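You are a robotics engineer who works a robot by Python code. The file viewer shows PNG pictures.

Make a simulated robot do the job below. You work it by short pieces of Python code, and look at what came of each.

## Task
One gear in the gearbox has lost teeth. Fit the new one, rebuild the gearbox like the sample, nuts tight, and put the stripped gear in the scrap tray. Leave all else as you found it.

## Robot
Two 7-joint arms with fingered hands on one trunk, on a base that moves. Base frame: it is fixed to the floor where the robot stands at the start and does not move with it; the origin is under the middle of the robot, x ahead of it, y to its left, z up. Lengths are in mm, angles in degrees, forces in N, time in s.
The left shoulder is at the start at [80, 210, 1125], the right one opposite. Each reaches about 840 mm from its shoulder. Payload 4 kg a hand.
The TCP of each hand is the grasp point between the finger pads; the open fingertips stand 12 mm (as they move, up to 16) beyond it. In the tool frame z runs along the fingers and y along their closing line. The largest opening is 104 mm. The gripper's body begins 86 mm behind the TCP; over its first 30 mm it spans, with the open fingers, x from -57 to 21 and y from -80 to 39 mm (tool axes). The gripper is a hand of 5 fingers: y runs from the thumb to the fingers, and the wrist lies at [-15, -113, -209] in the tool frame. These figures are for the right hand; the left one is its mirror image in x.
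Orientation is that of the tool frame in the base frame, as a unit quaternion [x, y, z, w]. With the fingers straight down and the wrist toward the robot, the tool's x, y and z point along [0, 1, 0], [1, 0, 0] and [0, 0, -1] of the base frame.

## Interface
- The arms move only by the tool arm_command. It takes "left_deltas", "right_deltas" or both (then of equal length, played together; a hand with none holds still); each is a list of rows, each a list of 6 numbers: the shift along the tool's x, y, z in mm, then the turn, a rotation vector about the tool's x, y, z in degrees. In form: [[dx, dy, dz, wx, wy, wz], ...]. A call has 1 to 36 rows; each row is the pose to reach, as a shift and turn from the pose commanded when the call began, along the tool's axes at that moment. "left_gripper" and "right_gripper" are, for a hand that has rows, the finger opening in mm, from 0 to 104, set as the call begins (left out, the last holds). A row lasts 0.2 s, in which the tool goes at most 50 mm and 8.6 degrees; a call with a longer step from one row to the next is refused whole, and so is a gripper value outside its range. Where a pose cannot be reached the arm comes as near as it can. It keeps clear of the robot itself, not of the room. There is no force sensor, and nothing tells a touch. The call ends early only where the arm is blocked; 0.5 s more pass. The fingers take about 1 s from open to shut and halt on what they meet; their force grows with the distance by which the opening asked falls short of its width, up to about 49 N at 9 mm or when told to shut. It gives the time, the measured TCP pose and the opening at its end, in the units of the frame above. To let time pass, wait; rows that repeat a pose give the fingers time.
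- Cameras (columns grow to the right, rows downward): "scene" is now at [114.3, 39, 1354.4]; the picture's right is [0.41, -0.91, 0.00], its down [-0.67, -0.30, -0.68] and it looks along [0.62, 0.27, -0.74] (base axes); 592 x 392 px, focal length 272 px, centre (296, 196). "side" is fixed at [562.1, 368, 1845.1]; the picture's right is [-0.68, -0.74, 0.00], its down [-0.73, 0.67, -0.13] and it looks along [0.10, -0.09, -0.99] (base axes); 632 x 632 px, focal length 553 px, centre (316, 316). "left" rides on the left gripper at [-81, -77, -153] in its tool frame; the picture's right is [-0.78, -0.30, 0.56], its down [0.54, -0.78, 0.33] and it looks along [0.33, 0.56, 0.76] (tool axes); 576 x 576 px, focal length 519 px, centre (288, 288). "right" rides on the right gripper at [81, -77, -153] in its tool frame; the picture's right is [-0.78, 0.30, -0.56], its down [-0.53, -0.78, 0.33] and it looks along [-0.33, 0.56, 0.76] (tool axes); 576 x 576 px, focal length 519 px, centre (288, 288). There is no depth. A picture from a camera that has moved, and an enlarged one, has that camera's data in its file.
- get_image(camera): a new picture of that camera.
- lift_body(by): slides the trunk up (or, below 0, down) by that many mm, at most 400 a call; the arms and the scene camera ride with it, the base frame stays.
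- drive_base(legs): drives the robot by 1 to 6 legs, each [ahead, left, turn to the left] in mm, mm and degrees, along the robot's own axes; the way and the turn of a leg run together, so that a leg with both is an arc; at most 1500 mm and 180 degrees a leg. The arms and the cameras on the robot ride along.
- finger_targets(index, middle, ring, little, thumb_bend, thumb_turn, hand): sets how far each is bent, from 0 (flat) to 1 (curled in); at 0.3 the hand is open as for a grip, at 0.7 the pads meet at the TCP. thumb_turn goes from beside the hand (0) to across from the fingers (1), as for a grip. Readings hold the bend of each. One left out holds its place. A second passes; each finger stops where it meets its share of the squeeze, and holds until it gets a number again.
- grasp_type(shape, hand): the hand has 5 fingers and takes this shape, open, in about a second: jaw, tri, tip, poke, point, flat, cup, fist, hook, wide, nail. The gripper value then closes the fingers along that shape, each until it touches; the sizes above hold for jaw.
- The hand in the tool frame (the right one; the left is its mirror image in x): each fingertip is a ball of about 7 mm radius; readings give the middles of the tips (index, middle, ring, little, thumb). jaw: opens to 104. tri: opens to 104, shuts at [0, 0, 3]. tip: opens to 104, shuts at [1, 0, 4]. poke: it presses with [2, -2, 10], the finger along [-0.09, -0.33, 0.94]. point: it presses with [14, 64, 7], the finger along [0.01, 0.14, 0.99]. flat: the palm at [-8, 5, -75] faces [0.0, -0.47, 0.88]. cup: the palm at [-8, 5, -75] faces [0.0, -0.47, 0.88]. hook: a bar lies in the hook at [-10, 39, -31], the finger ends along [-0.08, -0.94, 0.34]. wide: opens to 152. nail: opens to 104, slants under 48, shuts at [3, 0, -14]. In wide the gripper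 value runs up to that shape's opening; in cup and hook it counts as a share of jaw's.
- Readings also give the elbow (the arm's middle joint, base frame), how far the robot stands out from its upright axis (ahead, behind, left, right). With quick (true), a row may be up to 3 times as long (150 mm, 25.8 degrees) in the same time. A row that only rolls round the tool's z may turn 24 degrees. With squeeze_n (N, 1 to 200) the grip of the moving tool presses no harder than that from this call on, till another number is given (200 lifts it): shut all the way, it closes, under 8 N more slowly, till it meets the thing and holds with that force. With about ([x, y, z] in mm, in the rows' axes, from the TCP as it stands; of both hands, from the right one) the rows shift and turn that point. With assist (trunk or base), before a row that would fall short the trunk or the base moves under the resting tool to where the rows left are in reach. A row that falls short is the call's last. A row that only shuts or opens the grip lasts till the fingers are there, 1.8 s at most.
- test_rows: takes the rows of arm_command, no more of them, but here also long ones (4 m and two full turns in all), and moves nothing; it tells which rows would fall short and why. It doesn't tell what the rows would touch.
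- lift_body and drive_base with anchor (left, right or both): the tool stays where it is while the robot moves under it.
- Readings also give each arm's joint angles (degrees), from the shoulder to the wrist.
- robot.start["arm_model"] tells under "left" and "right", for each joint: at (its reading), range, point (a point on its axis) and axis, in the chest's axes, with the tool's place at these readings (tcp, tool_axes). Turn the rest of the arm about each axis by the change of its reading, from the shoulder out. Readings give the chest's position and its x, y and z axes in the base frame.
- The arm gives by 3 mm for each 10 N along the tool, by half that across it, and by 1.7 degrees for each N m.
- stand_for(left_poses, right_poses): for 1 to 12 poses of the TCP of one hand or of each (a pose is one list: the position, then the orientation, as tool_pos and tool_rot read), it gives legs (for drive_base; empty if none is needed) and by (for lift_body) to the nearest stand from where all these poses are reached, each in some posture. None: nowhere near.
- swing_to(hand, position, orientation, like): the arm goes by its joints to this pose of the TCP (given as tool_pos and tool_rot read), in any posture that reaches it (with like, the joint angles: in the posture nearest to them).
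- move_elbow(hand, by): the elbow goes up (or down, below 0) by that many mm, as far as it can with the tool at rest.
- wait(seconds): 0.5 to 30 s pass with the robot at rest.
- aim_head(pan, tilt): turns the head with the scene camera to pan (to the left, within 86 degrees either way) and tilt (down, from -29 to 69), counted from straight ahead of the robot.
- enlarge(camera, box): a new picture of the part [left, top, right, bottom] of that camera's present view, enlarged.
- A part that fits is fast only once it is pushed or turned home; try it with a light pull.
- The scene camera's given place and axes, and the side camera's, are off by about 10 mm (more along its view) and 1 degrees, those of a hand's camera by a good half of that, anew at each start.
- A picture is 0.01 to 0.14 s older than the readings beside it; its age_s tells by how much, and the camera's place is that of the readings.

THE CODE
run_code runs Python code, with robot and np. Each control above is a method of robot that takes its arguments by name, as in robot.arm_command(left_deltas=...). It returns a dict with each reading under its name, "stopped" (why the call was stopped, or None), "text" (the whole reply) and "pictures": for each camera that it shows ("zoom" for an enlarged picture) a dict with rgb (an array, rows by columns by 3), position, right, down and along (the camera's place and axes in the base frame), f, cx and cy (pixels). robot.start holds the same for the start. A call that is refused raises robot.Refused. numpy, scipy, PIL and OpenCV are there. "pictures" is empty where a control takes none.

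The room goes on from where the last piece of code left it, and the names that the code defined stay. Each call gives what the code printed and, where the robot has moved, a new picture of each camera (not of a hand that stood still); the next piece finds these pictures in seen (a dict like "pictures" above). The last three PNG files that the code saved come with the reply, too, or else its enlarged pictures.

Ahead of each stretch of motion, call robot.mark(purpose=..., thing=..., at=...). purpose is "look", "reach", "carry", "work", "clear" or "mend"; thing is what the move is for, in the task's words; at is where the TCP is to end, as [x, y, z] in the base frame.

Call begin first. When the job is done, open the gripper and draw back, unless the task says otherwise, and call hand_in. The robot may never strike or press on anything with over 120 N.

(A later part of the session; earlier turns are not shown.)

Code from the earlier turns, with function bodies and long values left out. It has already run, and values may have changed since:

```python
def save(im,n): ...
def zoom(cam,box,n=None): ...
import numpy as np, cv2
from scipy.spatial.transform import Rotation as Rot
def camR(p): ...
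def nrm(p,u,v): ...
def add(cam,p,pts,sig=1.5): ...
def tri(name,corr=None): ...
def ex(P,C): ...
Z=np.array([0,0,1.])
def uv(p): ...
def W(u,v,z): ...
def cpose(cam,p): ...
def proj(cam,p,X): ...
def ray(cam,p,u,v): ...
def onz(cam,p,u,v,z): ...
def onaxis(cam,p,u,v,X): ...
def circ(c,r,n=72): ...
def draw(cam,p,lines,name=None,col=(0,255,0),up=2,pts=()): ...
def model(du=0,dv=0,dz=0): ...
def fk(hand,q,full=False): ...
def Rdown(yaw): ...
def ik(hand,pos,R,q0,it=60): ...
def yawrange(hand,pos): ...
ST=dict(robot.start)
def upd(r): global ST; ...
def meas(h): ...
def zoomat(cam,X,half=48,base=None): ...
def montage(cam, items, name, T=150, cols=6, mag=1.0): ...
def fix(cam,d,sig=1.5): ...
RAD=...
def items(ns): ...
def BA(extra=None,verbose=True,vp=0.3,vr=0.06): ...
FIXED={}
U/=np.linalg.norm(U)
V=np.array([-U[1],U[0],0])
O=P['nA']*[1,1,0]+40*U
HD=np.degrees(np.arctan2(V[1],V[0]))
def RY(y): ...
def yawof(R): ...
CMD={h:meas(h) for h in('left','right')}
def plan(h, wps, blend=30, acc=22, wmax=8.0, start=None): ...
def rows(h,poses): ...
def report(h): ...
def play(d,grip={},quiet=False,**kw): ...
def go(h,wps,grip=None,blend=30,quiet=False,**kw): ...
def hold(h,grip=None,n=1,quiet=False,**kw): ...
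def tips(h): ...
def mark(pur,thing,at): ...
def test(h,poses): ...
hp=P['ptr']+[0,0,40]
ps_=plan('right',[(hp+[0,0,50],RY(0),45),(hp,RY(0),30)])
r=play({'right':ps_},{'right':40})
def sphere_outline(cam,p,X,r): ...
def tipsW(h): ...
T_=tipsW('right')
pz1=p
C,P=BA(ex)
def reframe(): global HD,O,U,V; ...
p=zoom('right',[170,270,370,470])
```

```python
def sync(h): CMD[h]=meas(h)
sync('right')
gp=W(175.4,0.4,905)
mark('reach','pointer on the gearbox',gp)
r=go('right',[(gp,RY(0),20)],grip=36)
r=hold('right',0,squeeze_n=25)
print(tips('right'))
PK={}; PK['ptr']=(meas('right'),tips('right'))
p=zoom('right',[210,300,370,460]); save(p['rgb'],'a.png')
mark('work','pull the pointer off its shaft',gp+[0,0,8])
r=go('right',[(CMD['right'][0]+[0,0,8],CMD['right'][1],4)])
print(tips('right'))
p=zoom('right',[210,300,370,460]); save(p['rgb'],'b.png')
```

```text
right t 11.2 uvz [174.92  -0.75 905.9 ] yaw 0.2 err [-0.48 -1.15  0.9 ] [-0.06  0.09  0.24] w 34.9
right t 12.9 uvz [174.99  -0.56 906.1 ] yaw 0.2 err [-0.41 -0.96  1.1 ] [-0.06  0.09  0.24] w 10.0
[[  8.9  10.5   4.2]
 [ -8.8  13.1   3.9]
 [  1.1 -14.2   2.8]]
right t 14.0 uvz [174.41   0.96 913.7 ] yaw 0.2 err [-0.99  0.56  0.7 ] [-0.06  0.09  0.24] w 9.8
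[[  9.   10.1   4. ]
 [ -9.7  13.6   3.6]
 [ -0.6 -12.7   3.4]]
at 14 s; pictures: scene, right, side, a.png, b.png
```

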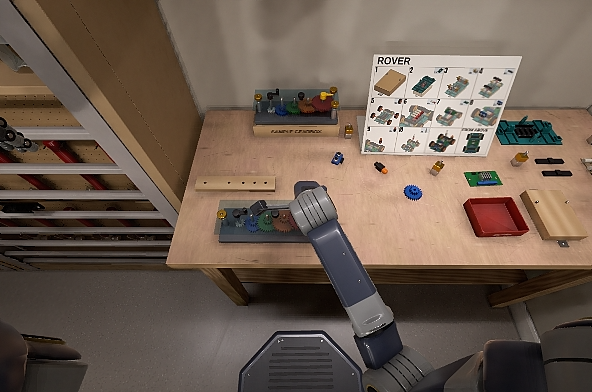

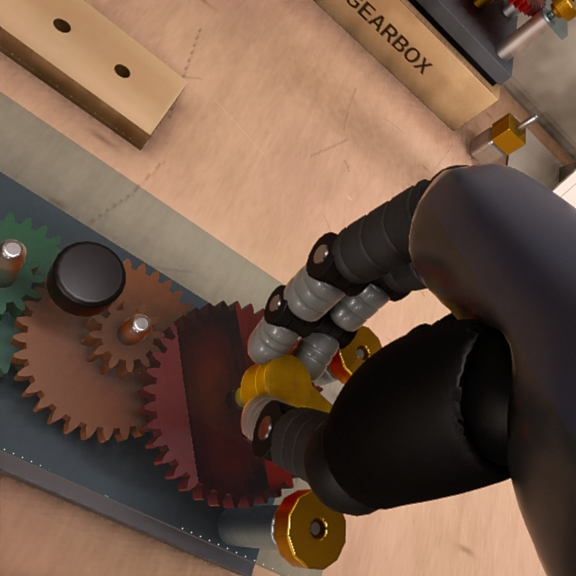

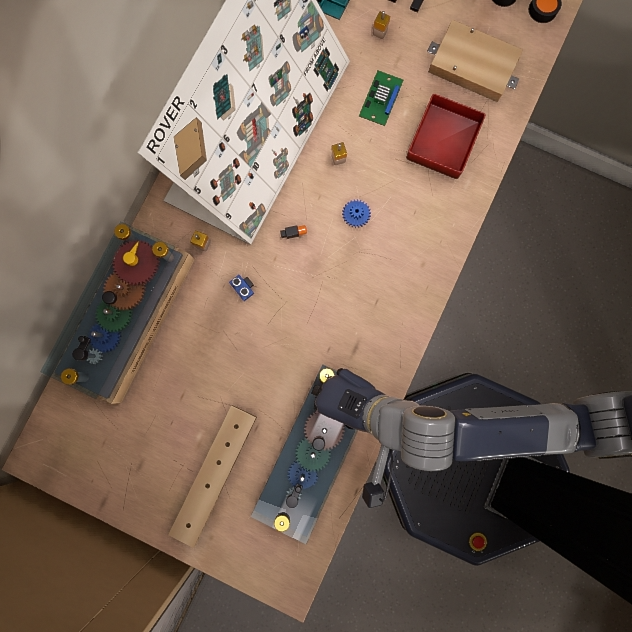

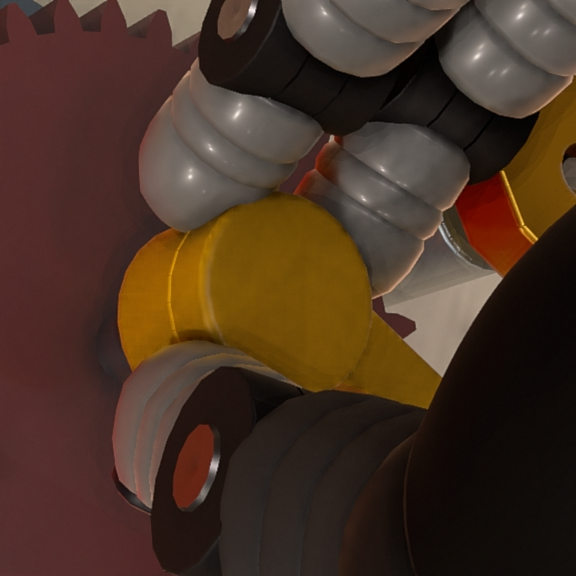

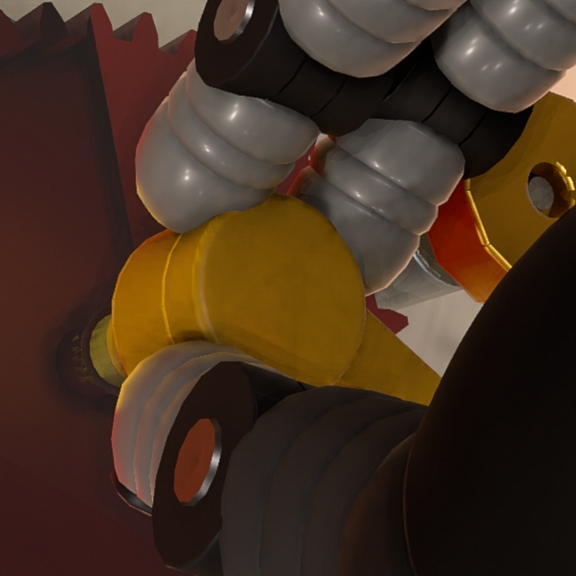

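```python
p=zoom('right',[100,280,360,540])
draw('right',p,[circ(W(175.4,0.4,z),38.8) for z in (877.5,885)]+[circ(W(125.6,0.4,880),13.2)],'a.png',up=1.5)
p=zoom('right',[200,350,300,450]); save((255*(p['rgb']/255.)**0.6).astype(np.uint8),'b.png')
montage('right',items(['nC','sO','sG','h1','h2','S_nC']),'c.png',T=200,cols=6)
```

```text
at 14 s; pictures: a.png, b.png, c.png
```

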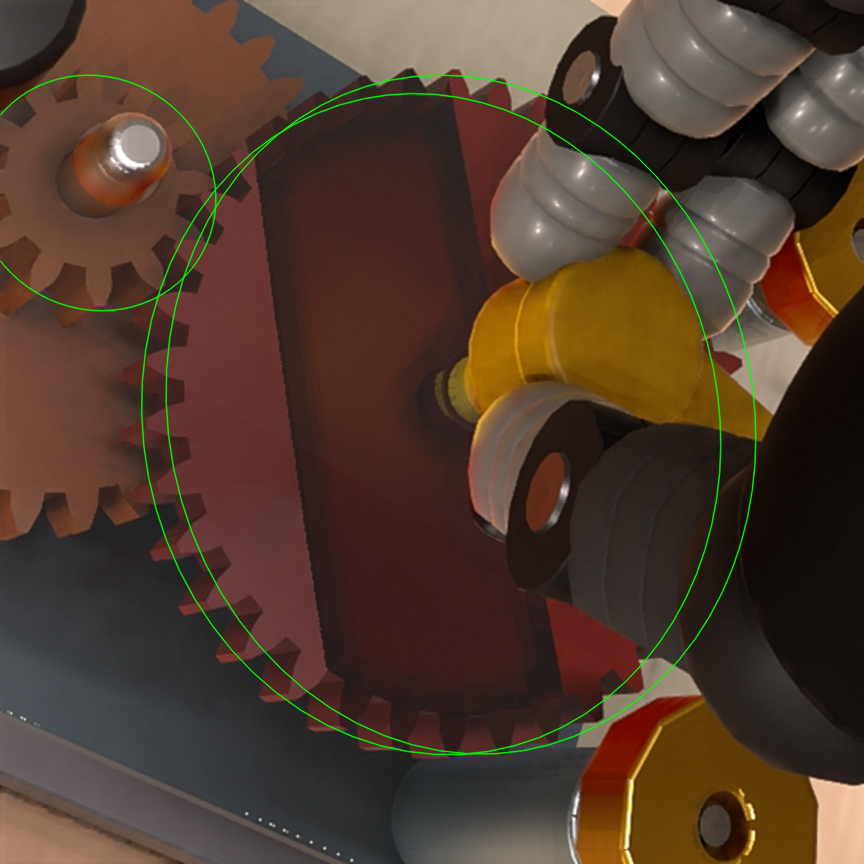

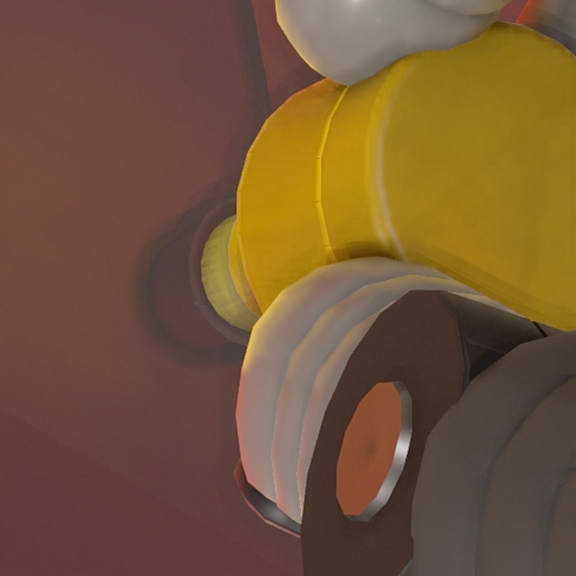

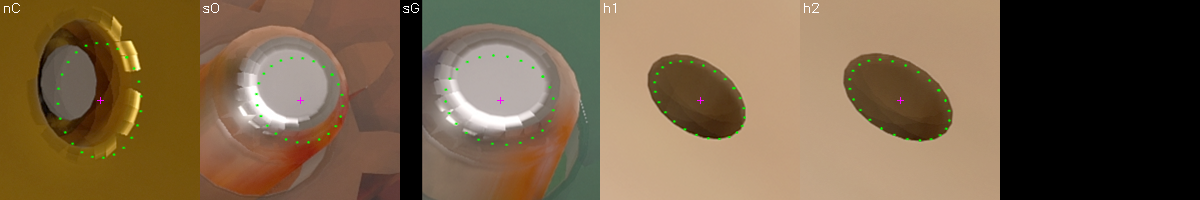

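```python
mark('work','pull the pointer off its shaft',CMD['right'][0]+[0,0,4])
r=go('right',[(CMD['right'][0]+[0,0,4],CMD['right'][1],2)])
print(tips('right'))
p=zoom('right',[100,280,360,540]); save(p['rgb'],'a.png')
montage('right',items(['nC','sO','sG','h1','h2','S_nC']),'c.png',T=200,cols=6)
```

```text
right t 14.9 uvz [172.89   0.91 917.7 ] yaw 0.1 err [-2.51  0.51  0.7 ] [-0.    0.    0.08] w 9.3
[[  7.1   3.    0.7]
 [-15.1  15.9   6.3]
 [  2.1  -5.9   0.4]]
at 15 s; pictures: scene, right, side, a.png, c.png
```

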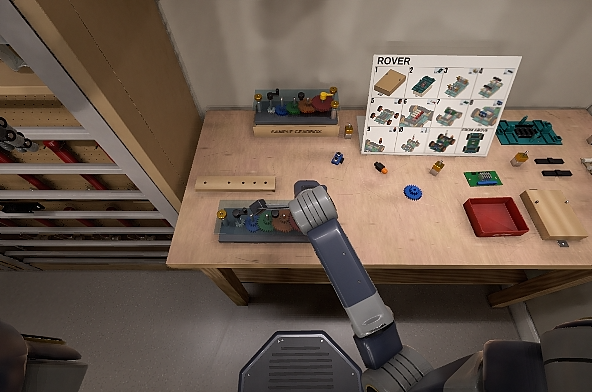

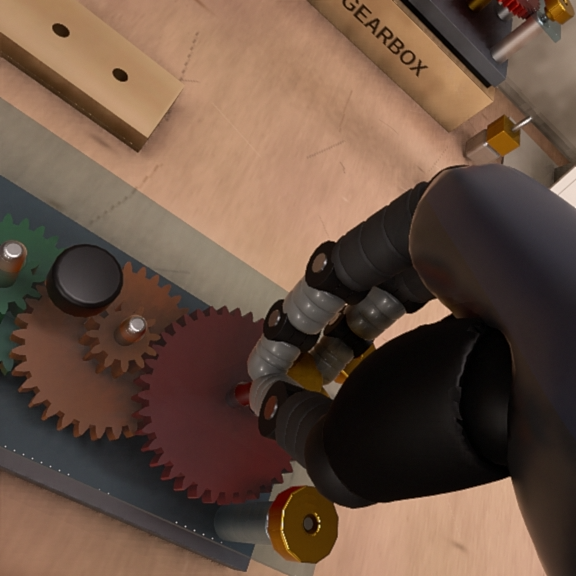

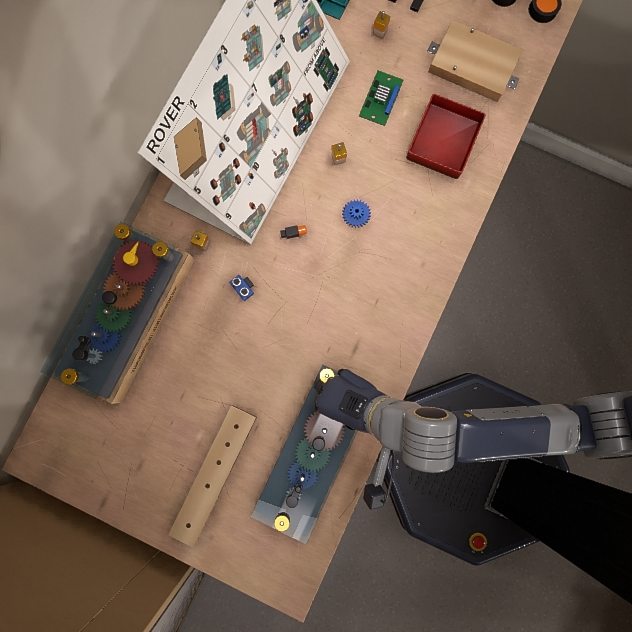

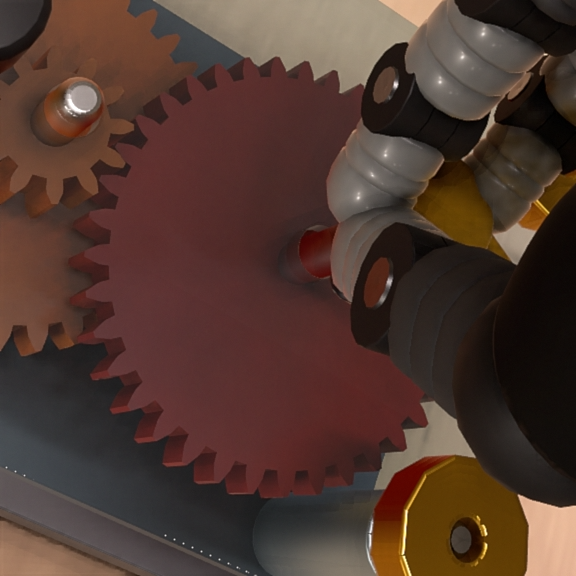

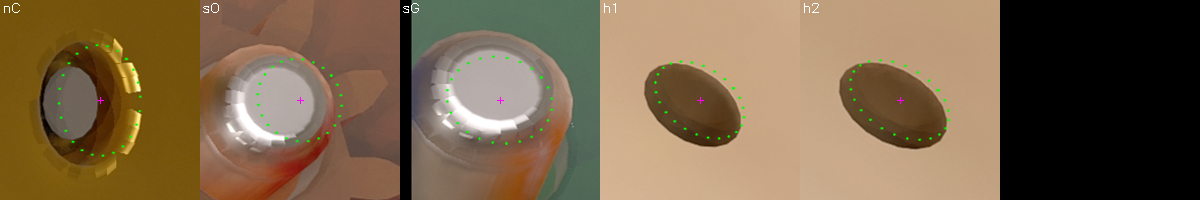

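```python
p=zoom('right',[240,310,380,450]); save((255*(p['rgb']/255.)**0.6).astype(np.uint8),'a.png')
p=zoom('side',[300,360,400,460]); save(p['rgb'],'b.png')
p=zoom('scene',[270,180,360,240]); save(p['rgb'],'c.png')
print(ST['right_bend'],[uv(x) for x in tipsW('right')])
```

```text
[0.72, 0.62, 1.0, 1.0, 0.67, 1.0] [array([165.78,   3.9 , 917.  ]), array([187.96,  16.83, 911.4 ]), array([170.79,  -4.99, 917.3 ])]
at 15 s; pictures: a.png, b.png, c.png
```

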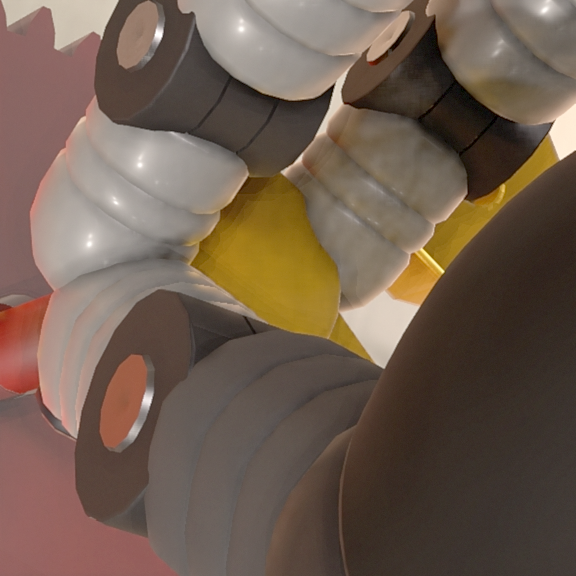

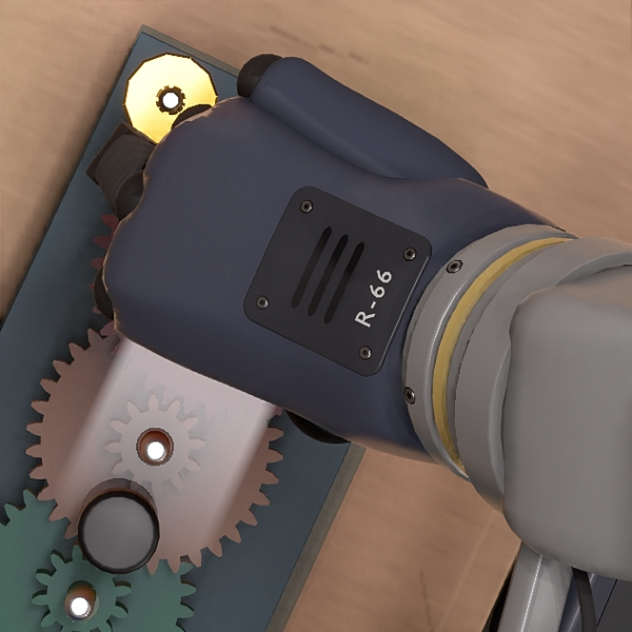

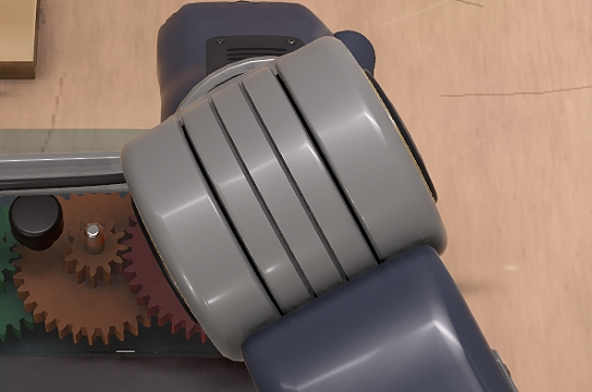

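```python
mark('reach','crank on the gearbox',W(0,0,905))
r=upd(robot.grasp_type(shape='tip',hand='left'))
print(r['left_fingertips'],r['left_gripper_width'])
sync('left')
ps_=plan('left',[(W(-20,-10,1040),RY(-55),45),(W(-8,0,965),RY(-60),30)],blend=40)
print(len(ps_),test('left',ps_))
r=play({'left':ps_},{'left':38})
print(ST['left_fingertips'],ST['left_joint angles'],ST['left_elbow']); report('right'); print(tips('right'))
p=zoomat('left',W(178,3,903),48); save((255*(p['rgb']/255.)**0.7).astype(np.uint8),'a.png')
```

```text
[[-1.0, 57.7, 3.0], [9.3, -2.9, -45.2], [24.7, -6.6, -52.6], [36.8, -9.2, -57.4], [0.2, -59.0, 2.5]] 103.5
11 every row is in reach
left fingertips at the last pose, as now bent (base frame): [[503.0, 492.0, 963.0], [461.0, 538.0, 1011.0], [468.0, 553.0, 1019.0], [474.0, 564.0, 1023.0], [412.0, 566.0, 964.0]]
left t 18.9 uvz [ -8.42  -1.45 965.7 ] yaw -59.8 err [-0.42 -1.45  0.7 ] [ 0.01 -0.11  0.17] w 36.1
[[-0.1, 26.0, 4.3], [9.1, -3.5, -46.6], [24.9, -6.4, -54.3], [36.8, -8.0, -61.3], [0.4, -27.2, 3.0]] [63.7, 40.4, -76.2, 95.6, 64.7, -75.1, -41.9] [87.4, 605.0, 1093.0]
right t 18.9 uvz [172.76   0.85 917.8 ] yaw 0.1 err [-2.64  0.45  0.8 ] [-0.    0.    0.08] w 0.0
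[[ 8.6  3.5  4.1]
 [-7.8  2.9  3.1]
 [-0.3 -0.1  2.1]]
at 19 s; pictures: scene, right, left, side, a.png
```

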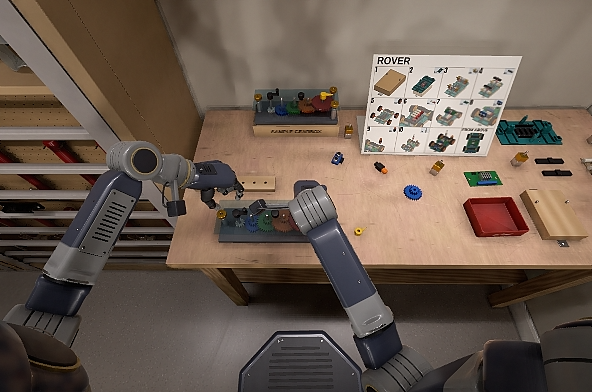

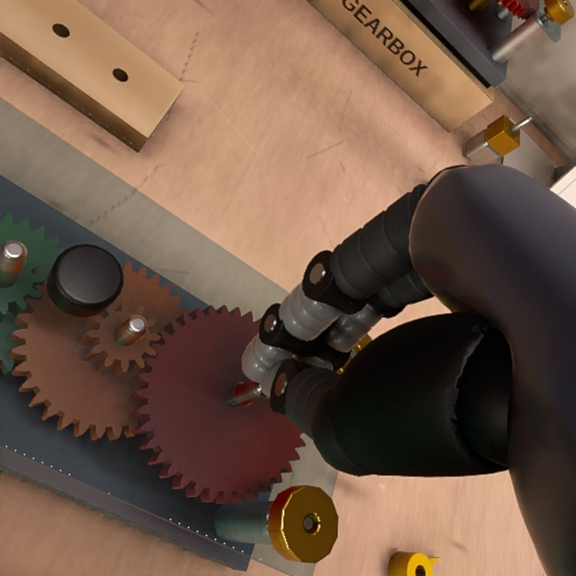

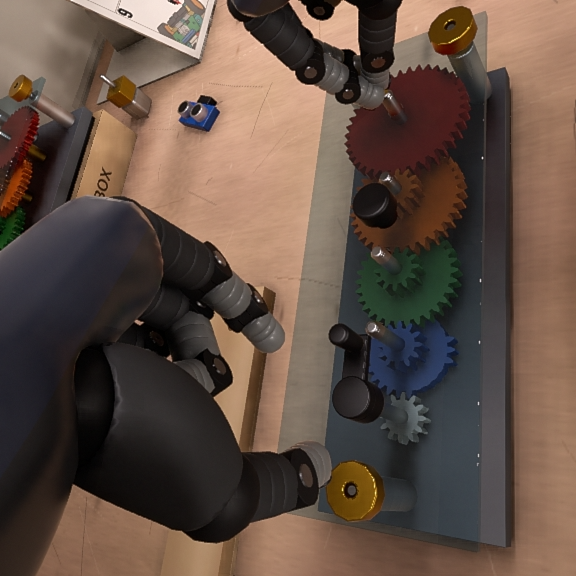

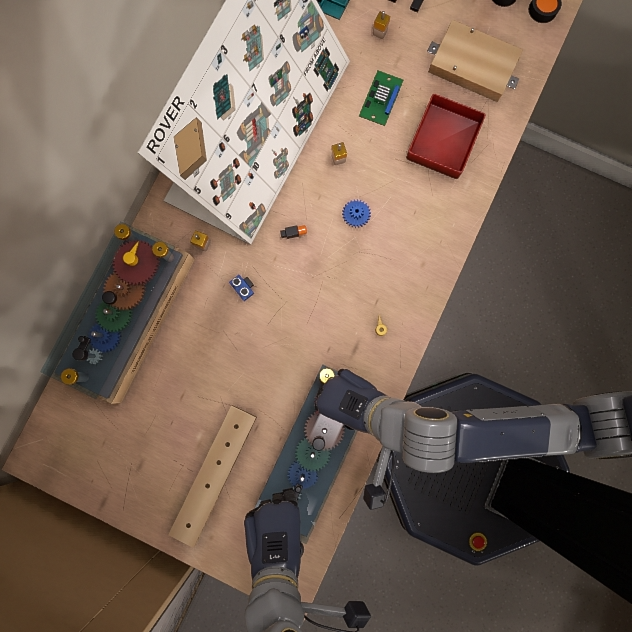

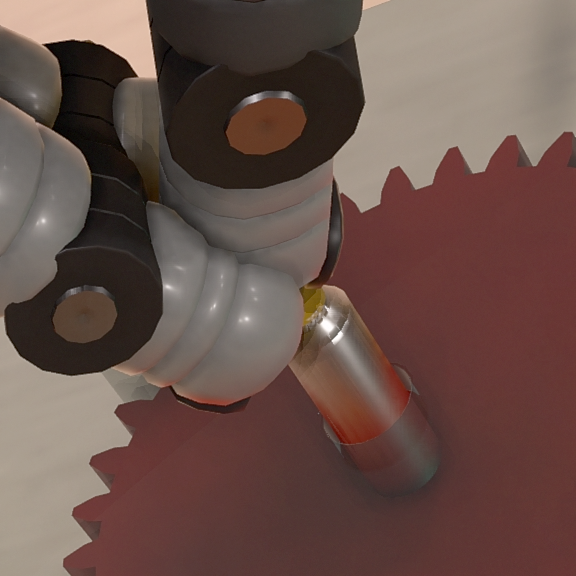

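```python
p=zoom('right',[365,480,461,576]); a=p['rgb']
p=zoom('side',[360,300,400,340]); b=cv2.resize(p['rgb'],(576,576)); pzs=p
save(np.hstack([a,b]),'a.png')
P['sR']=W(175.4,0.4,903); RAD['sR']=2.2
montage('left',items(['nA','nC','sB','sG','sO','sR','handle','S_nC']),'b.png',T=280,cols=4)
p=zoom('left',[225,290,335,400]); p2=zoom('left',[255,410,365,520]); T_=tipsW('left')
a=draw('left',p,[sphere_outline('left',p,X,7) for X in T_],up=1,pts=T_); b=draw('left',p2,[sphere_outline('left',p2,X,7) for X in T_],up=1,pts=T_); pz1=p
save(np.hstack([a,b]),'c.png')
```

```text
at 19 s; pictures: a.png, b.png, c.png
```

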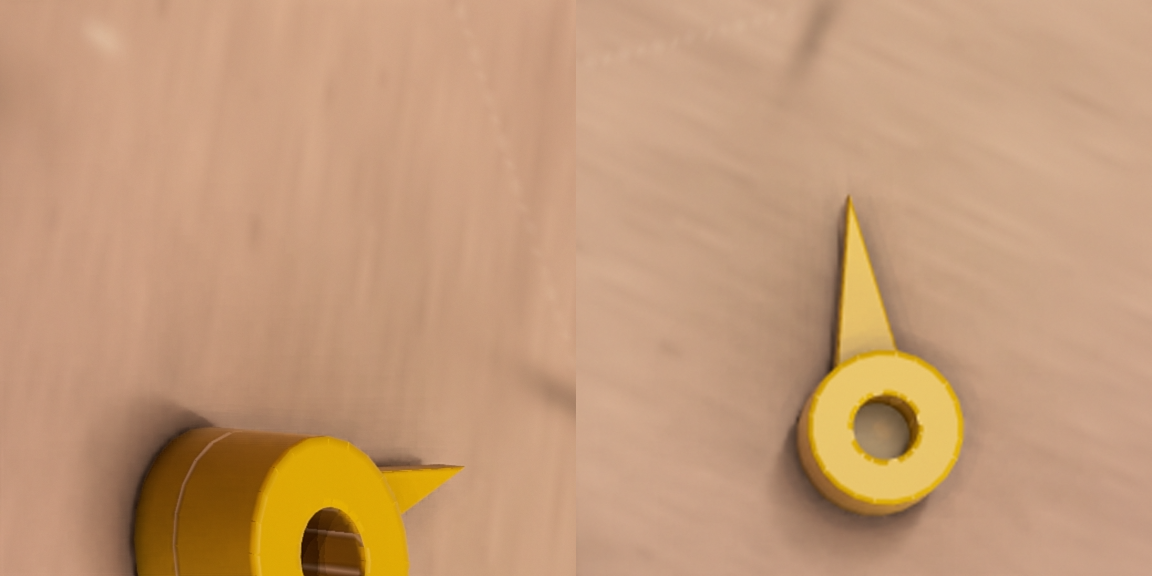

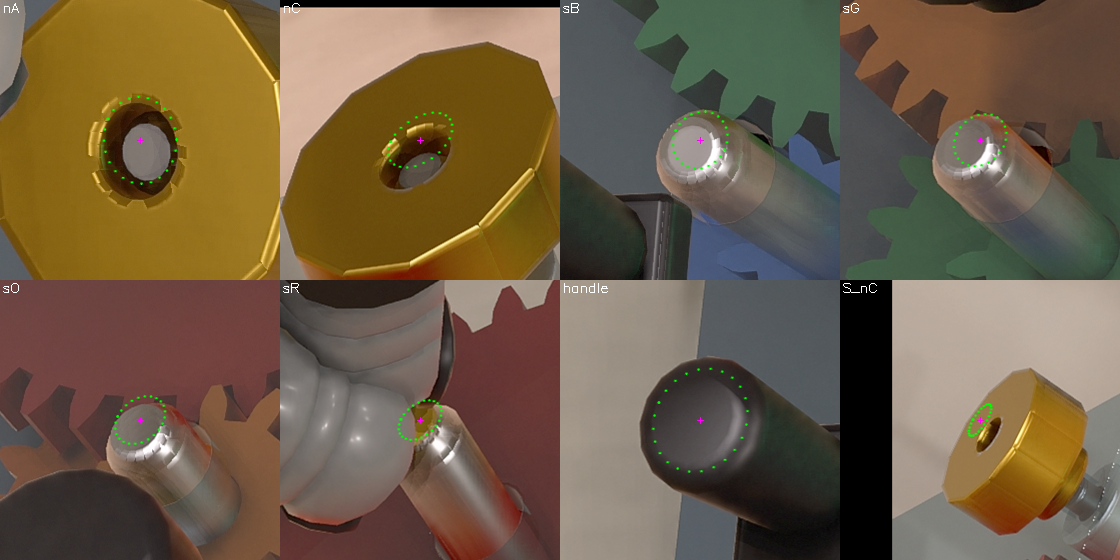

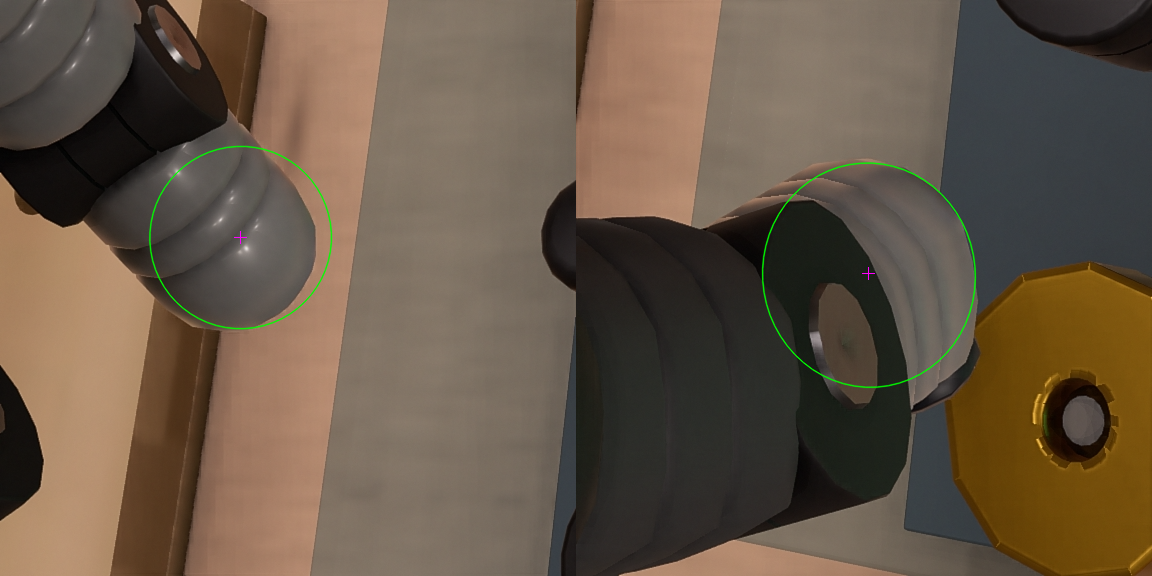

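```python
fix('left',dict(nA=(-2,11),nC=(-4,21),S_nC=(8,15)),2)
fix('left',dict(sB=(-10,7),sG=(-16,6),sO=(0,4),handle=(-4,0)),5)
FIXED['ti2']=T_[0];FIXED['tt2']=T_[2]
add('left',pz1,dict(ti2=(224,238)),5); add('left',p2,dict(tt2=(292,277)),7)
C,P=BA(ex); reframe()
for n in ['nA','nB','nC','crank','ptr','knob','sB','sG','sO','h1','h5','new']: print(n,P[n],uv(P[n]))
report('left');report('right')
p=zoom('left',[300,300,470,470]); zc=P['crank'][2]
draw('left',p,[circ(P['crank'],10),circ(P['crank']-[0,0,16],10),circ(P['crank']-[0,0,59],13.2)],'a.png',up=1.5)
```

```text
scene [-5.63 -2.11  5.65  0.33 -0.2   0.89] +- [1.43 1.16 1.18 0.09 0.12 0.09]
side [  3.76 -10.08  -5.51  -0.18  -0.39   0.51] +- [3.38 2.78 1.4  0.16 0.2  0.12]
left [ 1.34 -1.27 -6.54  0.62  0.17  0.02] +- [0.47 0.7  1.05 0.14 0.08 0.09]
right [ 1.01  0.35  8.14 -0.49 -0.06  0.34] +- [0.43 0.43 0.99 0.1  0.1  0.1 ]
rms 0.56 [('scene', 'rkNR', array([-2.7,  0.3])), ('scene', 'rkFL', array([ 2.6, -0.6]))] sd nB [0.64 0.35 0.89]
view corr rms [0.08 0.12 0.15 0.04 0.03 0.02]
nA [447.49 558.52 900.34] [-40.     0.   900.34]
nB [573.32 337.23 900.35] [212.    36.02 900.35]
nC [506.3  310.79 900.15] [212.05 -36.02 900.15]
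crank [462.59 521.28 907.71] [  0.18   0.4  907.71]
ptr [526.96 357.54 907.52] [176.12   0.33 907.52]
knob [500.44 425.45 907.17] [103.21   0.52 907.17]
sB [476.13 485.67 892.87] [ 38.27  -0.04 892.87]
sG [491.42 447.   892.9 ] [ 79.86   0.02 892.9 ]
sO [508.6  403.99 892.93] [126.17   0.25 892.93]
h1 [619.22 517.33 837.26] [ 61.23 144.7  837.26]
h5 [549.87 694.21 837.3 ] [-128.76  144.96  837.3 ]
new [760.74  81.62 840.39] [518.49 116.79 840.39]
left t 18.9 uvz [ -8.29  -2.48 965.7 ] yaw -59.8 err [-0.42 -1.45  0.7 ] [ 0.01 -0.11  0.17] w 36.1
right t 18.9 uvz [172.88  -0.08 917.8 ] yaw 0.1 err [-2.64  0.45  0.8 ] [-0.    0.    0.08] w 0.0
at 19 s; pictures: a.png
```

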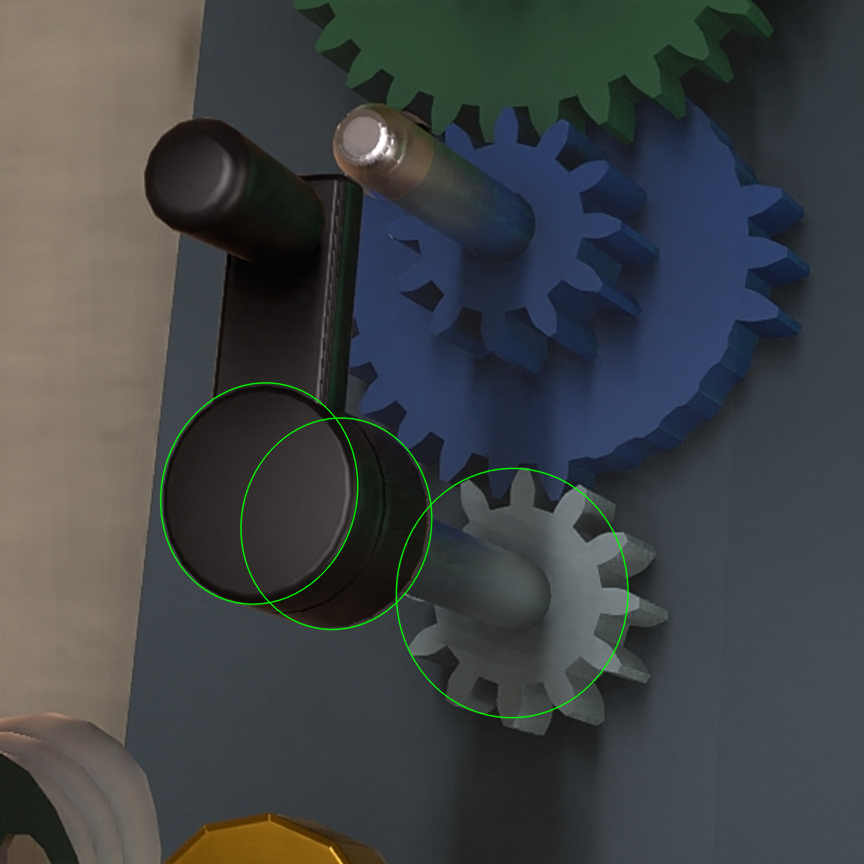

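```python
ZT=821
k=632/576
pb=onz('side',pzs,305*k,429*k,ZT+16); pt=onz('side',pzs,273*k,195*k,ZT+3)
print(uv(pb),uv(pt)); d=uv(pt)-uv(pb); ya=np.degrees(np.arctan2(d[1],d[0])); print(ya)
p=zoom('right',[365,480,461,576]); print(uv(onz('right',p,333,552,ZT+16)),uv(onz('right',p,464,467,ZT+2)))
G=np.array([0.3,-0.5,3.5])
def RT(y,t): return RY(y)@Rot.from_rotvec([0,np.radians(t),0]).as_matrix()
def at(X,R,g=None): return np.array(X)-R@(G if g is None else g)
hub=pb*[1,1,0]+[0,0,ZT+9]
FL=W(400,-62,ZT+9.5)
for y in (45,70,90):
    seq=[(at(hub+[0,0,40],RT(ya,35)),RT(ya,35)),(at(hub,RT(ya,35)),RT(ya,35)),(at(FL+[0,0,40],RT(y,-10)),RT(y,-10)),(at(FL,RT(y,-55)),RT(y,-55)),(at(FL,RT(y,35)),RT(y,35)),(at(FL,RT(y,-55)),RT(y,-55))]
    print(y,test('right',seq))
    q=ST['right_joint angles']; cp=np.array(ST['chest position']); CA=np.array(ST['chest axes']).T
    for X,R in seq:
        q,e1,e2=ik('right',CA.T@(X-cp),CA.T@R,q); print(np.round(q),round(e1,1))
print('cabinet',uv(onz('scene',seen['scene'],165,266,0)))
```

```text
[332.85 -18.36 837.  ] [360.76  -2.62 824.  ]
29.420055977669662
[332.5  -18.93 837.  ] [363.07  -2.45 823.  ]
45 every row is in reach
right fingertips at the last pose, as now bent (base frame): [[547.0, 134.0, 824.0], [555.0, 130.0, 838.0], [510.0, 141.0, 891.0], [512.0, 140.0, 904.0], [549.0, 130.0, 833.0]]
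[ -7.  14.  36.  76.  40. -91. -45.] 0.0
[  6.  13.  21.  68.  45. -84. -49.] 0.0
[ -1.  -9.  20. 105.  32. -71. -68.] 0.0
[ 14. -30. -10.  95.  -8.  -2. -64.] 0.0
[  23.   20.   13.   60.   40. -101.  -66.] 0.0
[ 15. -30. -10.  95.   4.  -2. -77.] 0.0
70 every row is in reach
right fingertips at the last pose, as now bent (base frame): [[545.0, 133.0, 824.0], [554.0, 132.0, 838.0], [508.0, 123.0, 891.0], [510.0, 123.0, 904.0], [548.0, 130.0, 833.0]]
[ -7.  14.  36.  76.  40. -91. -45.] 0.0
[  6.  13.  21.  68.  45. -84. -49.] 0.0
[ 10.   0.  15.  97.  38. -91. -95.] 0.0
[ -10.  -29.   18.   93.   87.  -28. -159.] 0.0
[  17.   32.   15.   43.   27. -109.  -83.] 0.0
[ -10.  -29.   18.   93.   87.  -28. -159.] 0.0
90 every row is in reach
right fingertips at the last pose, as now bent (base frame): [[544.0, 131.0, 824.0], [553.0, 133.0, 838.0], [512.0, 110.0, 891.0], [514.0, 109.0, 904.0], [547.0, 129.0, 833.0]]
[ -7.  14.  36.  76.  40. -91. -45.] 0.0
[  6.  13.  21.  68.  45. -84. -49.] 0.0
[  35.    8.  -11.   89.   40. -102. -109.] 0.0
[  -8.  -20.   32.   87.   80.  -62. -166.] 0.0
[   6.   42.   38.   31.   -3. -112. -102.] 0.0
[ -24.  -24.   39.   87.   87.  -55. -165.] 0.0
cabinet [-608.32  145.19    0.  ]
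at 19 s; pictures: scene, side, 165_zoom.png
```

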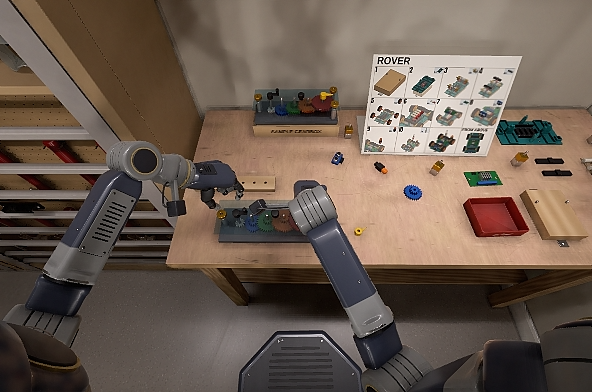

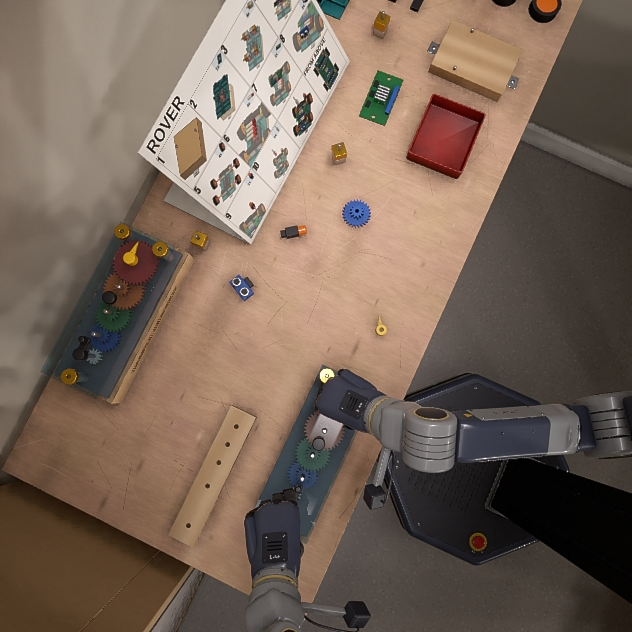

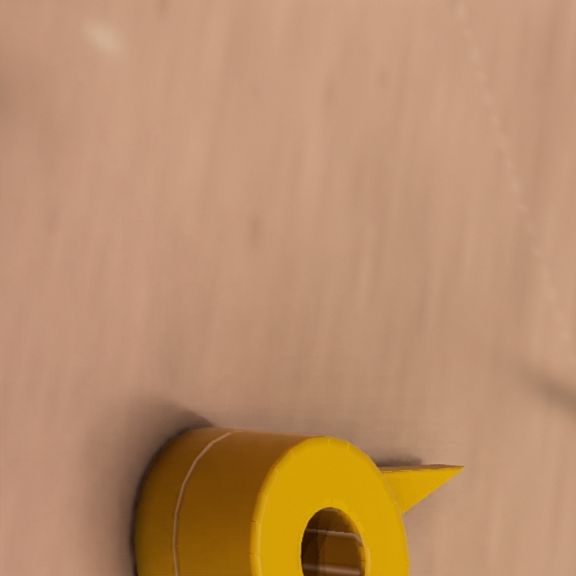

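```python
hub=W(332.7,-18.6,ZT+9); ya=29
mark('mend','fallen pointer',at(hub,RT(ya,35)))
r=upd(robot.grasp_type(shape='tip',hand='right'))
sync('right')
Ra=RT(ya,35)
r=go('right',[(W(185,0,945),RY(2),30),(W(290,-15,935),RT(22,25),40),(at(hub+[0,0,30],Ra),Ra,25)],grip=34,blend=30)
print(ST['right_fingertips'],ST['right_joint angles'])
T_=tipsW('right')
p=zoomat('right',hub+[0,0,12],110)
draw('right',p,[sphere_outline('right',p,X,7) for X in T_[[0,2]]]+[circ(hub+[0,0,7],9.5),circ(hub-[0,0,9],9.5),circ(hub+[0,0,7],3.5)],'a.png',up=1.5)
p=zoomat('scene',hub+[0,0,30],45); save(p['rgb'],'b.png')
```

```text
right t 23.1 uvz [335.08 -18.04 861.3 ] yaw 28.7 err [ 0.65 -0.97 -1.39] [ 0.54 -0.06 -0.31] w 31.4
[[-0.2, 24.2, 4.2], [-9.4, -3.3, -47.0], [-24.6, -6.9, -54.6], [-36.6, -7.6, -62.2], [-0.3, -25.0, 3.1]] [-24.3, 18.7, 63.1, 74.7, 31.8, -93.5, -52.8]
at 23 s; pictures: scene, right, side, a.png, b.png
```

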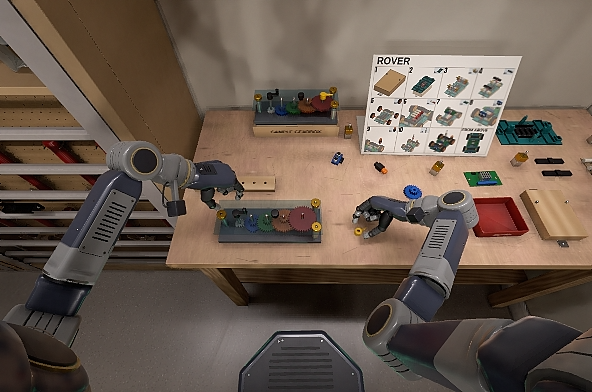

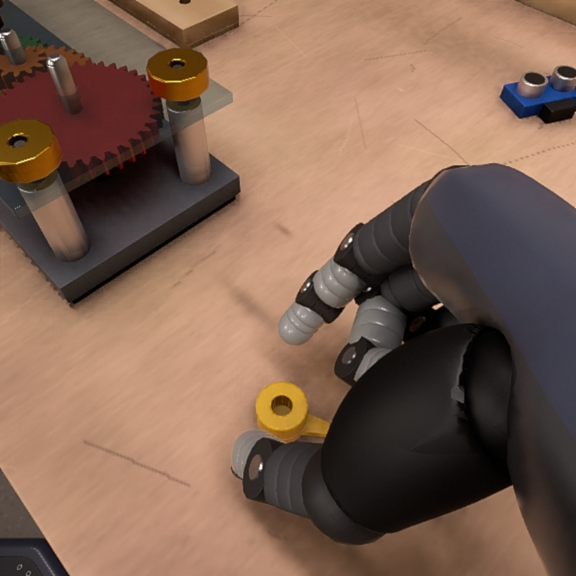

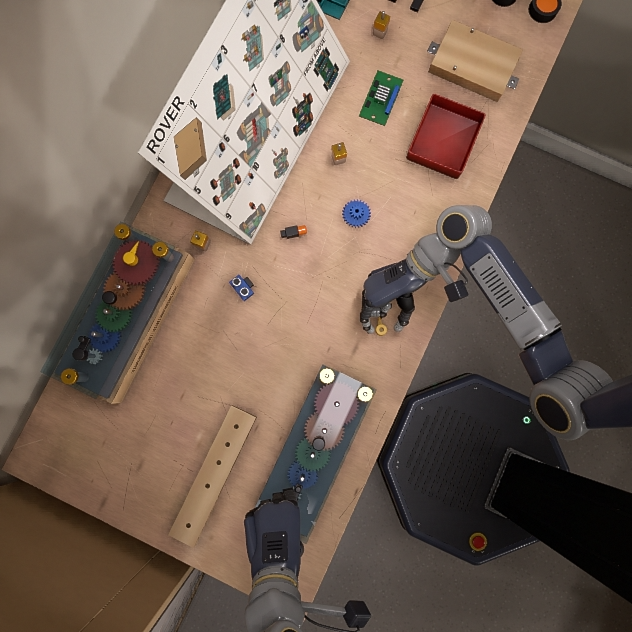

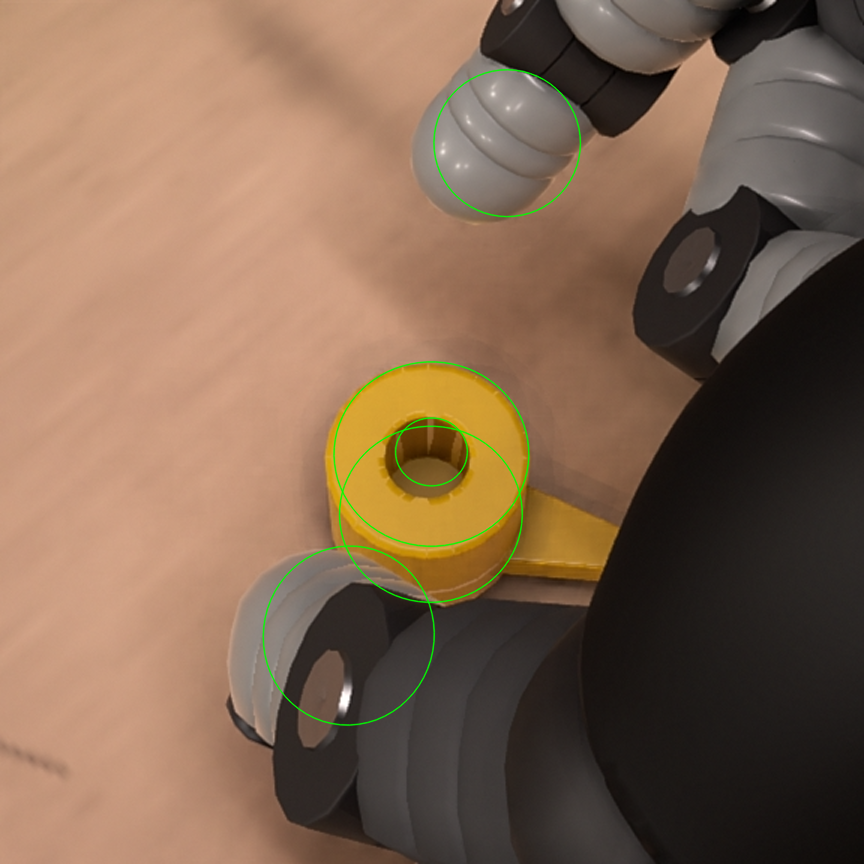

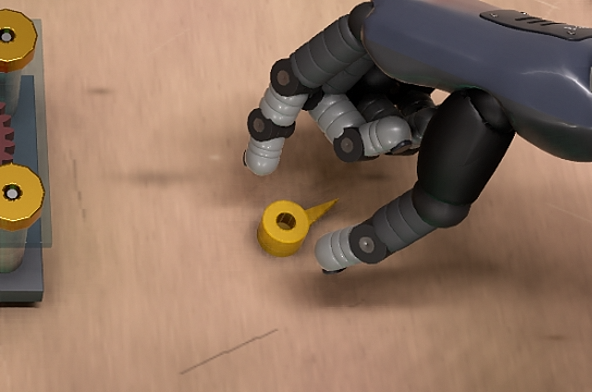

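```python
def refresh(cam='side'):
    r=robot.get_image(camera=cam)
    ST.update({k:v for k,v in r.items() if k not in('pictures','text')}); return r
r=refresh('right'); print(r.keys()); report('right'); print(tips('right'))
def camtool(h,p):
    X,R=meas(h); return R.T@(np.array(p['position'])-X), Rot.from_matrix(R.T@camR(p)).as_rotvec(degrees=True)
print(camtool('right',r['pictures']['right']))
T_=tipsW('right')
p=zoomat('right',hub+[0,0,12],110)
draw('right',p,[sphere_outline('right',p,X,7) for X in T_[[0,2]]]+[circ(hub+[0,0,7],10),circ(hub-[0,0,9],10),circ(hub+[0,0,7],4)],'a.png',up=1.2)
montage('right',items(['nB','nC','sO','h1']),'b.png',T=240,cols=4)
p=zoomat('scene',hub+[0,0,30],45); draw('scene',p,[sphere_outline('scene',p,X,7) for X in T_[[0,2]]]+[circ(hub+[0,0,7],10)],'c.png',up=1.5)
```

```text
dict_keys(['stopped', 'text', 'taken', 'pictures'])
right t 23.1 uvz [335.08 -18.04 861.3 ] yaw 28.7 err [ 0.65 -0.97 -1.39] [ 0.54 -0.06 -0.31] w 31.4
[[ -0.2  24.2   4.2]
 [ -9.4  -3.3 -47. ]
 [ -0.3 -25.    3.1]]
(array([  80.51,  -77.36, -152.49]), array([-38.43,  38.37, 143.73]))
at 23 s; pictures: a.png, b.png, c.png
```

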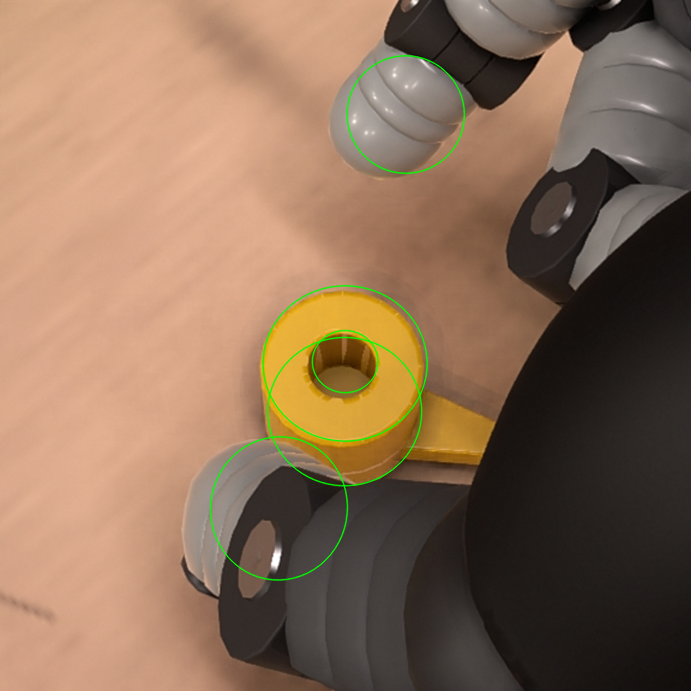

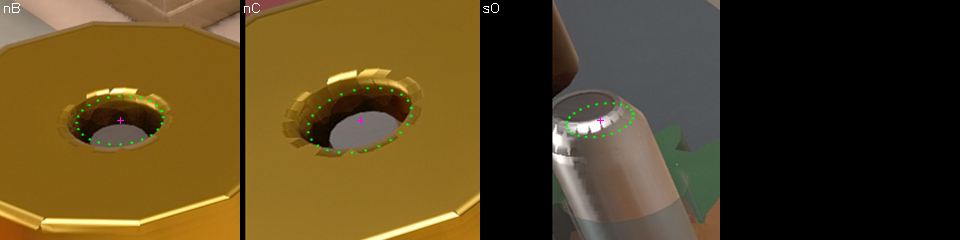

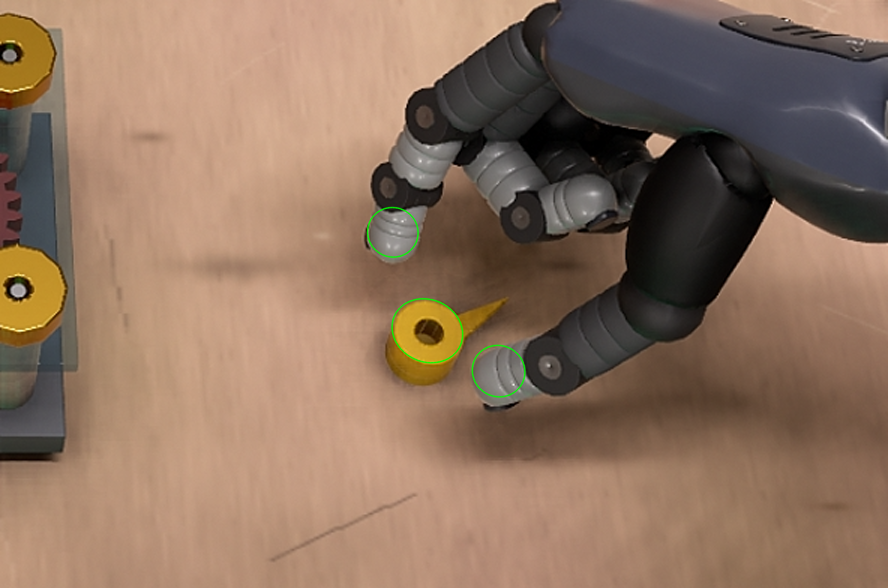

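```python
def tri2(rays):
    A=np.zeros((3,3));b=np.zeros(3)
    for o,d in rays: M=np.eye(3)-np.outer(d,d);A+=M;b+=M@o
    X=np.linalg.solve(A,b); return X,[round(np.linalg.norm(np.cross(X-o,d)),2) for o,d in rays]
X,R=meas('right')
pr=zoomat('right',hub+[0,0,12],110); pc=zoomat('scene',hub+[0,0,30],45)
for a,b in [((388,120),(392,237)),((256,511),(497,374))]:
    Y,e=tri2([ray('right',pr,a[0]/1.2,a[1]/1.2),ray('scene',pc,b[0]/1.5,b[1]/1.5)]); print(R.T@(Y-X),e)
Y,e=tri2([ray('right',pr,342/1.2,367/1.2),ray('scene',pc,427/1.5,332/1.5)]); print(uv(Y),e)
pa=zoomat('scene',T_[0],18); a=draw('scene',pa,[sphere_outline('scene',pa,T_[0],7)],up=1,pts=T_[:1])
pb_=zoomat('side',T_[0]*.5+T_[2]*.5,30); b=draw('side',pb_,[sphere_outline('side',pb_,x,7) for x in T_[[0,2]]]+[circ(hub+[0,0,7],10)],up=1,pts=T_[[0,2]])
save(b,'b.png')
pr2=zoomat('right',T_[0],48); save(draw('right',pr2,[sphere_outline('right',pr2,T_[0],7)],up=1,pts=T_[:1]),'a.png')
```

```text
[ 1.65 22.53  4.32] [np.float64(0.23), np.float64(0.23)]
[  2.41 -26.33   2.43] [np.float64(0.28), np.float64(0.28)]
[332.72 -19.03 836.47] [np.float64(0.21), np.float64(0.21)]
at 23 s; pictures: b.png, a.png
```

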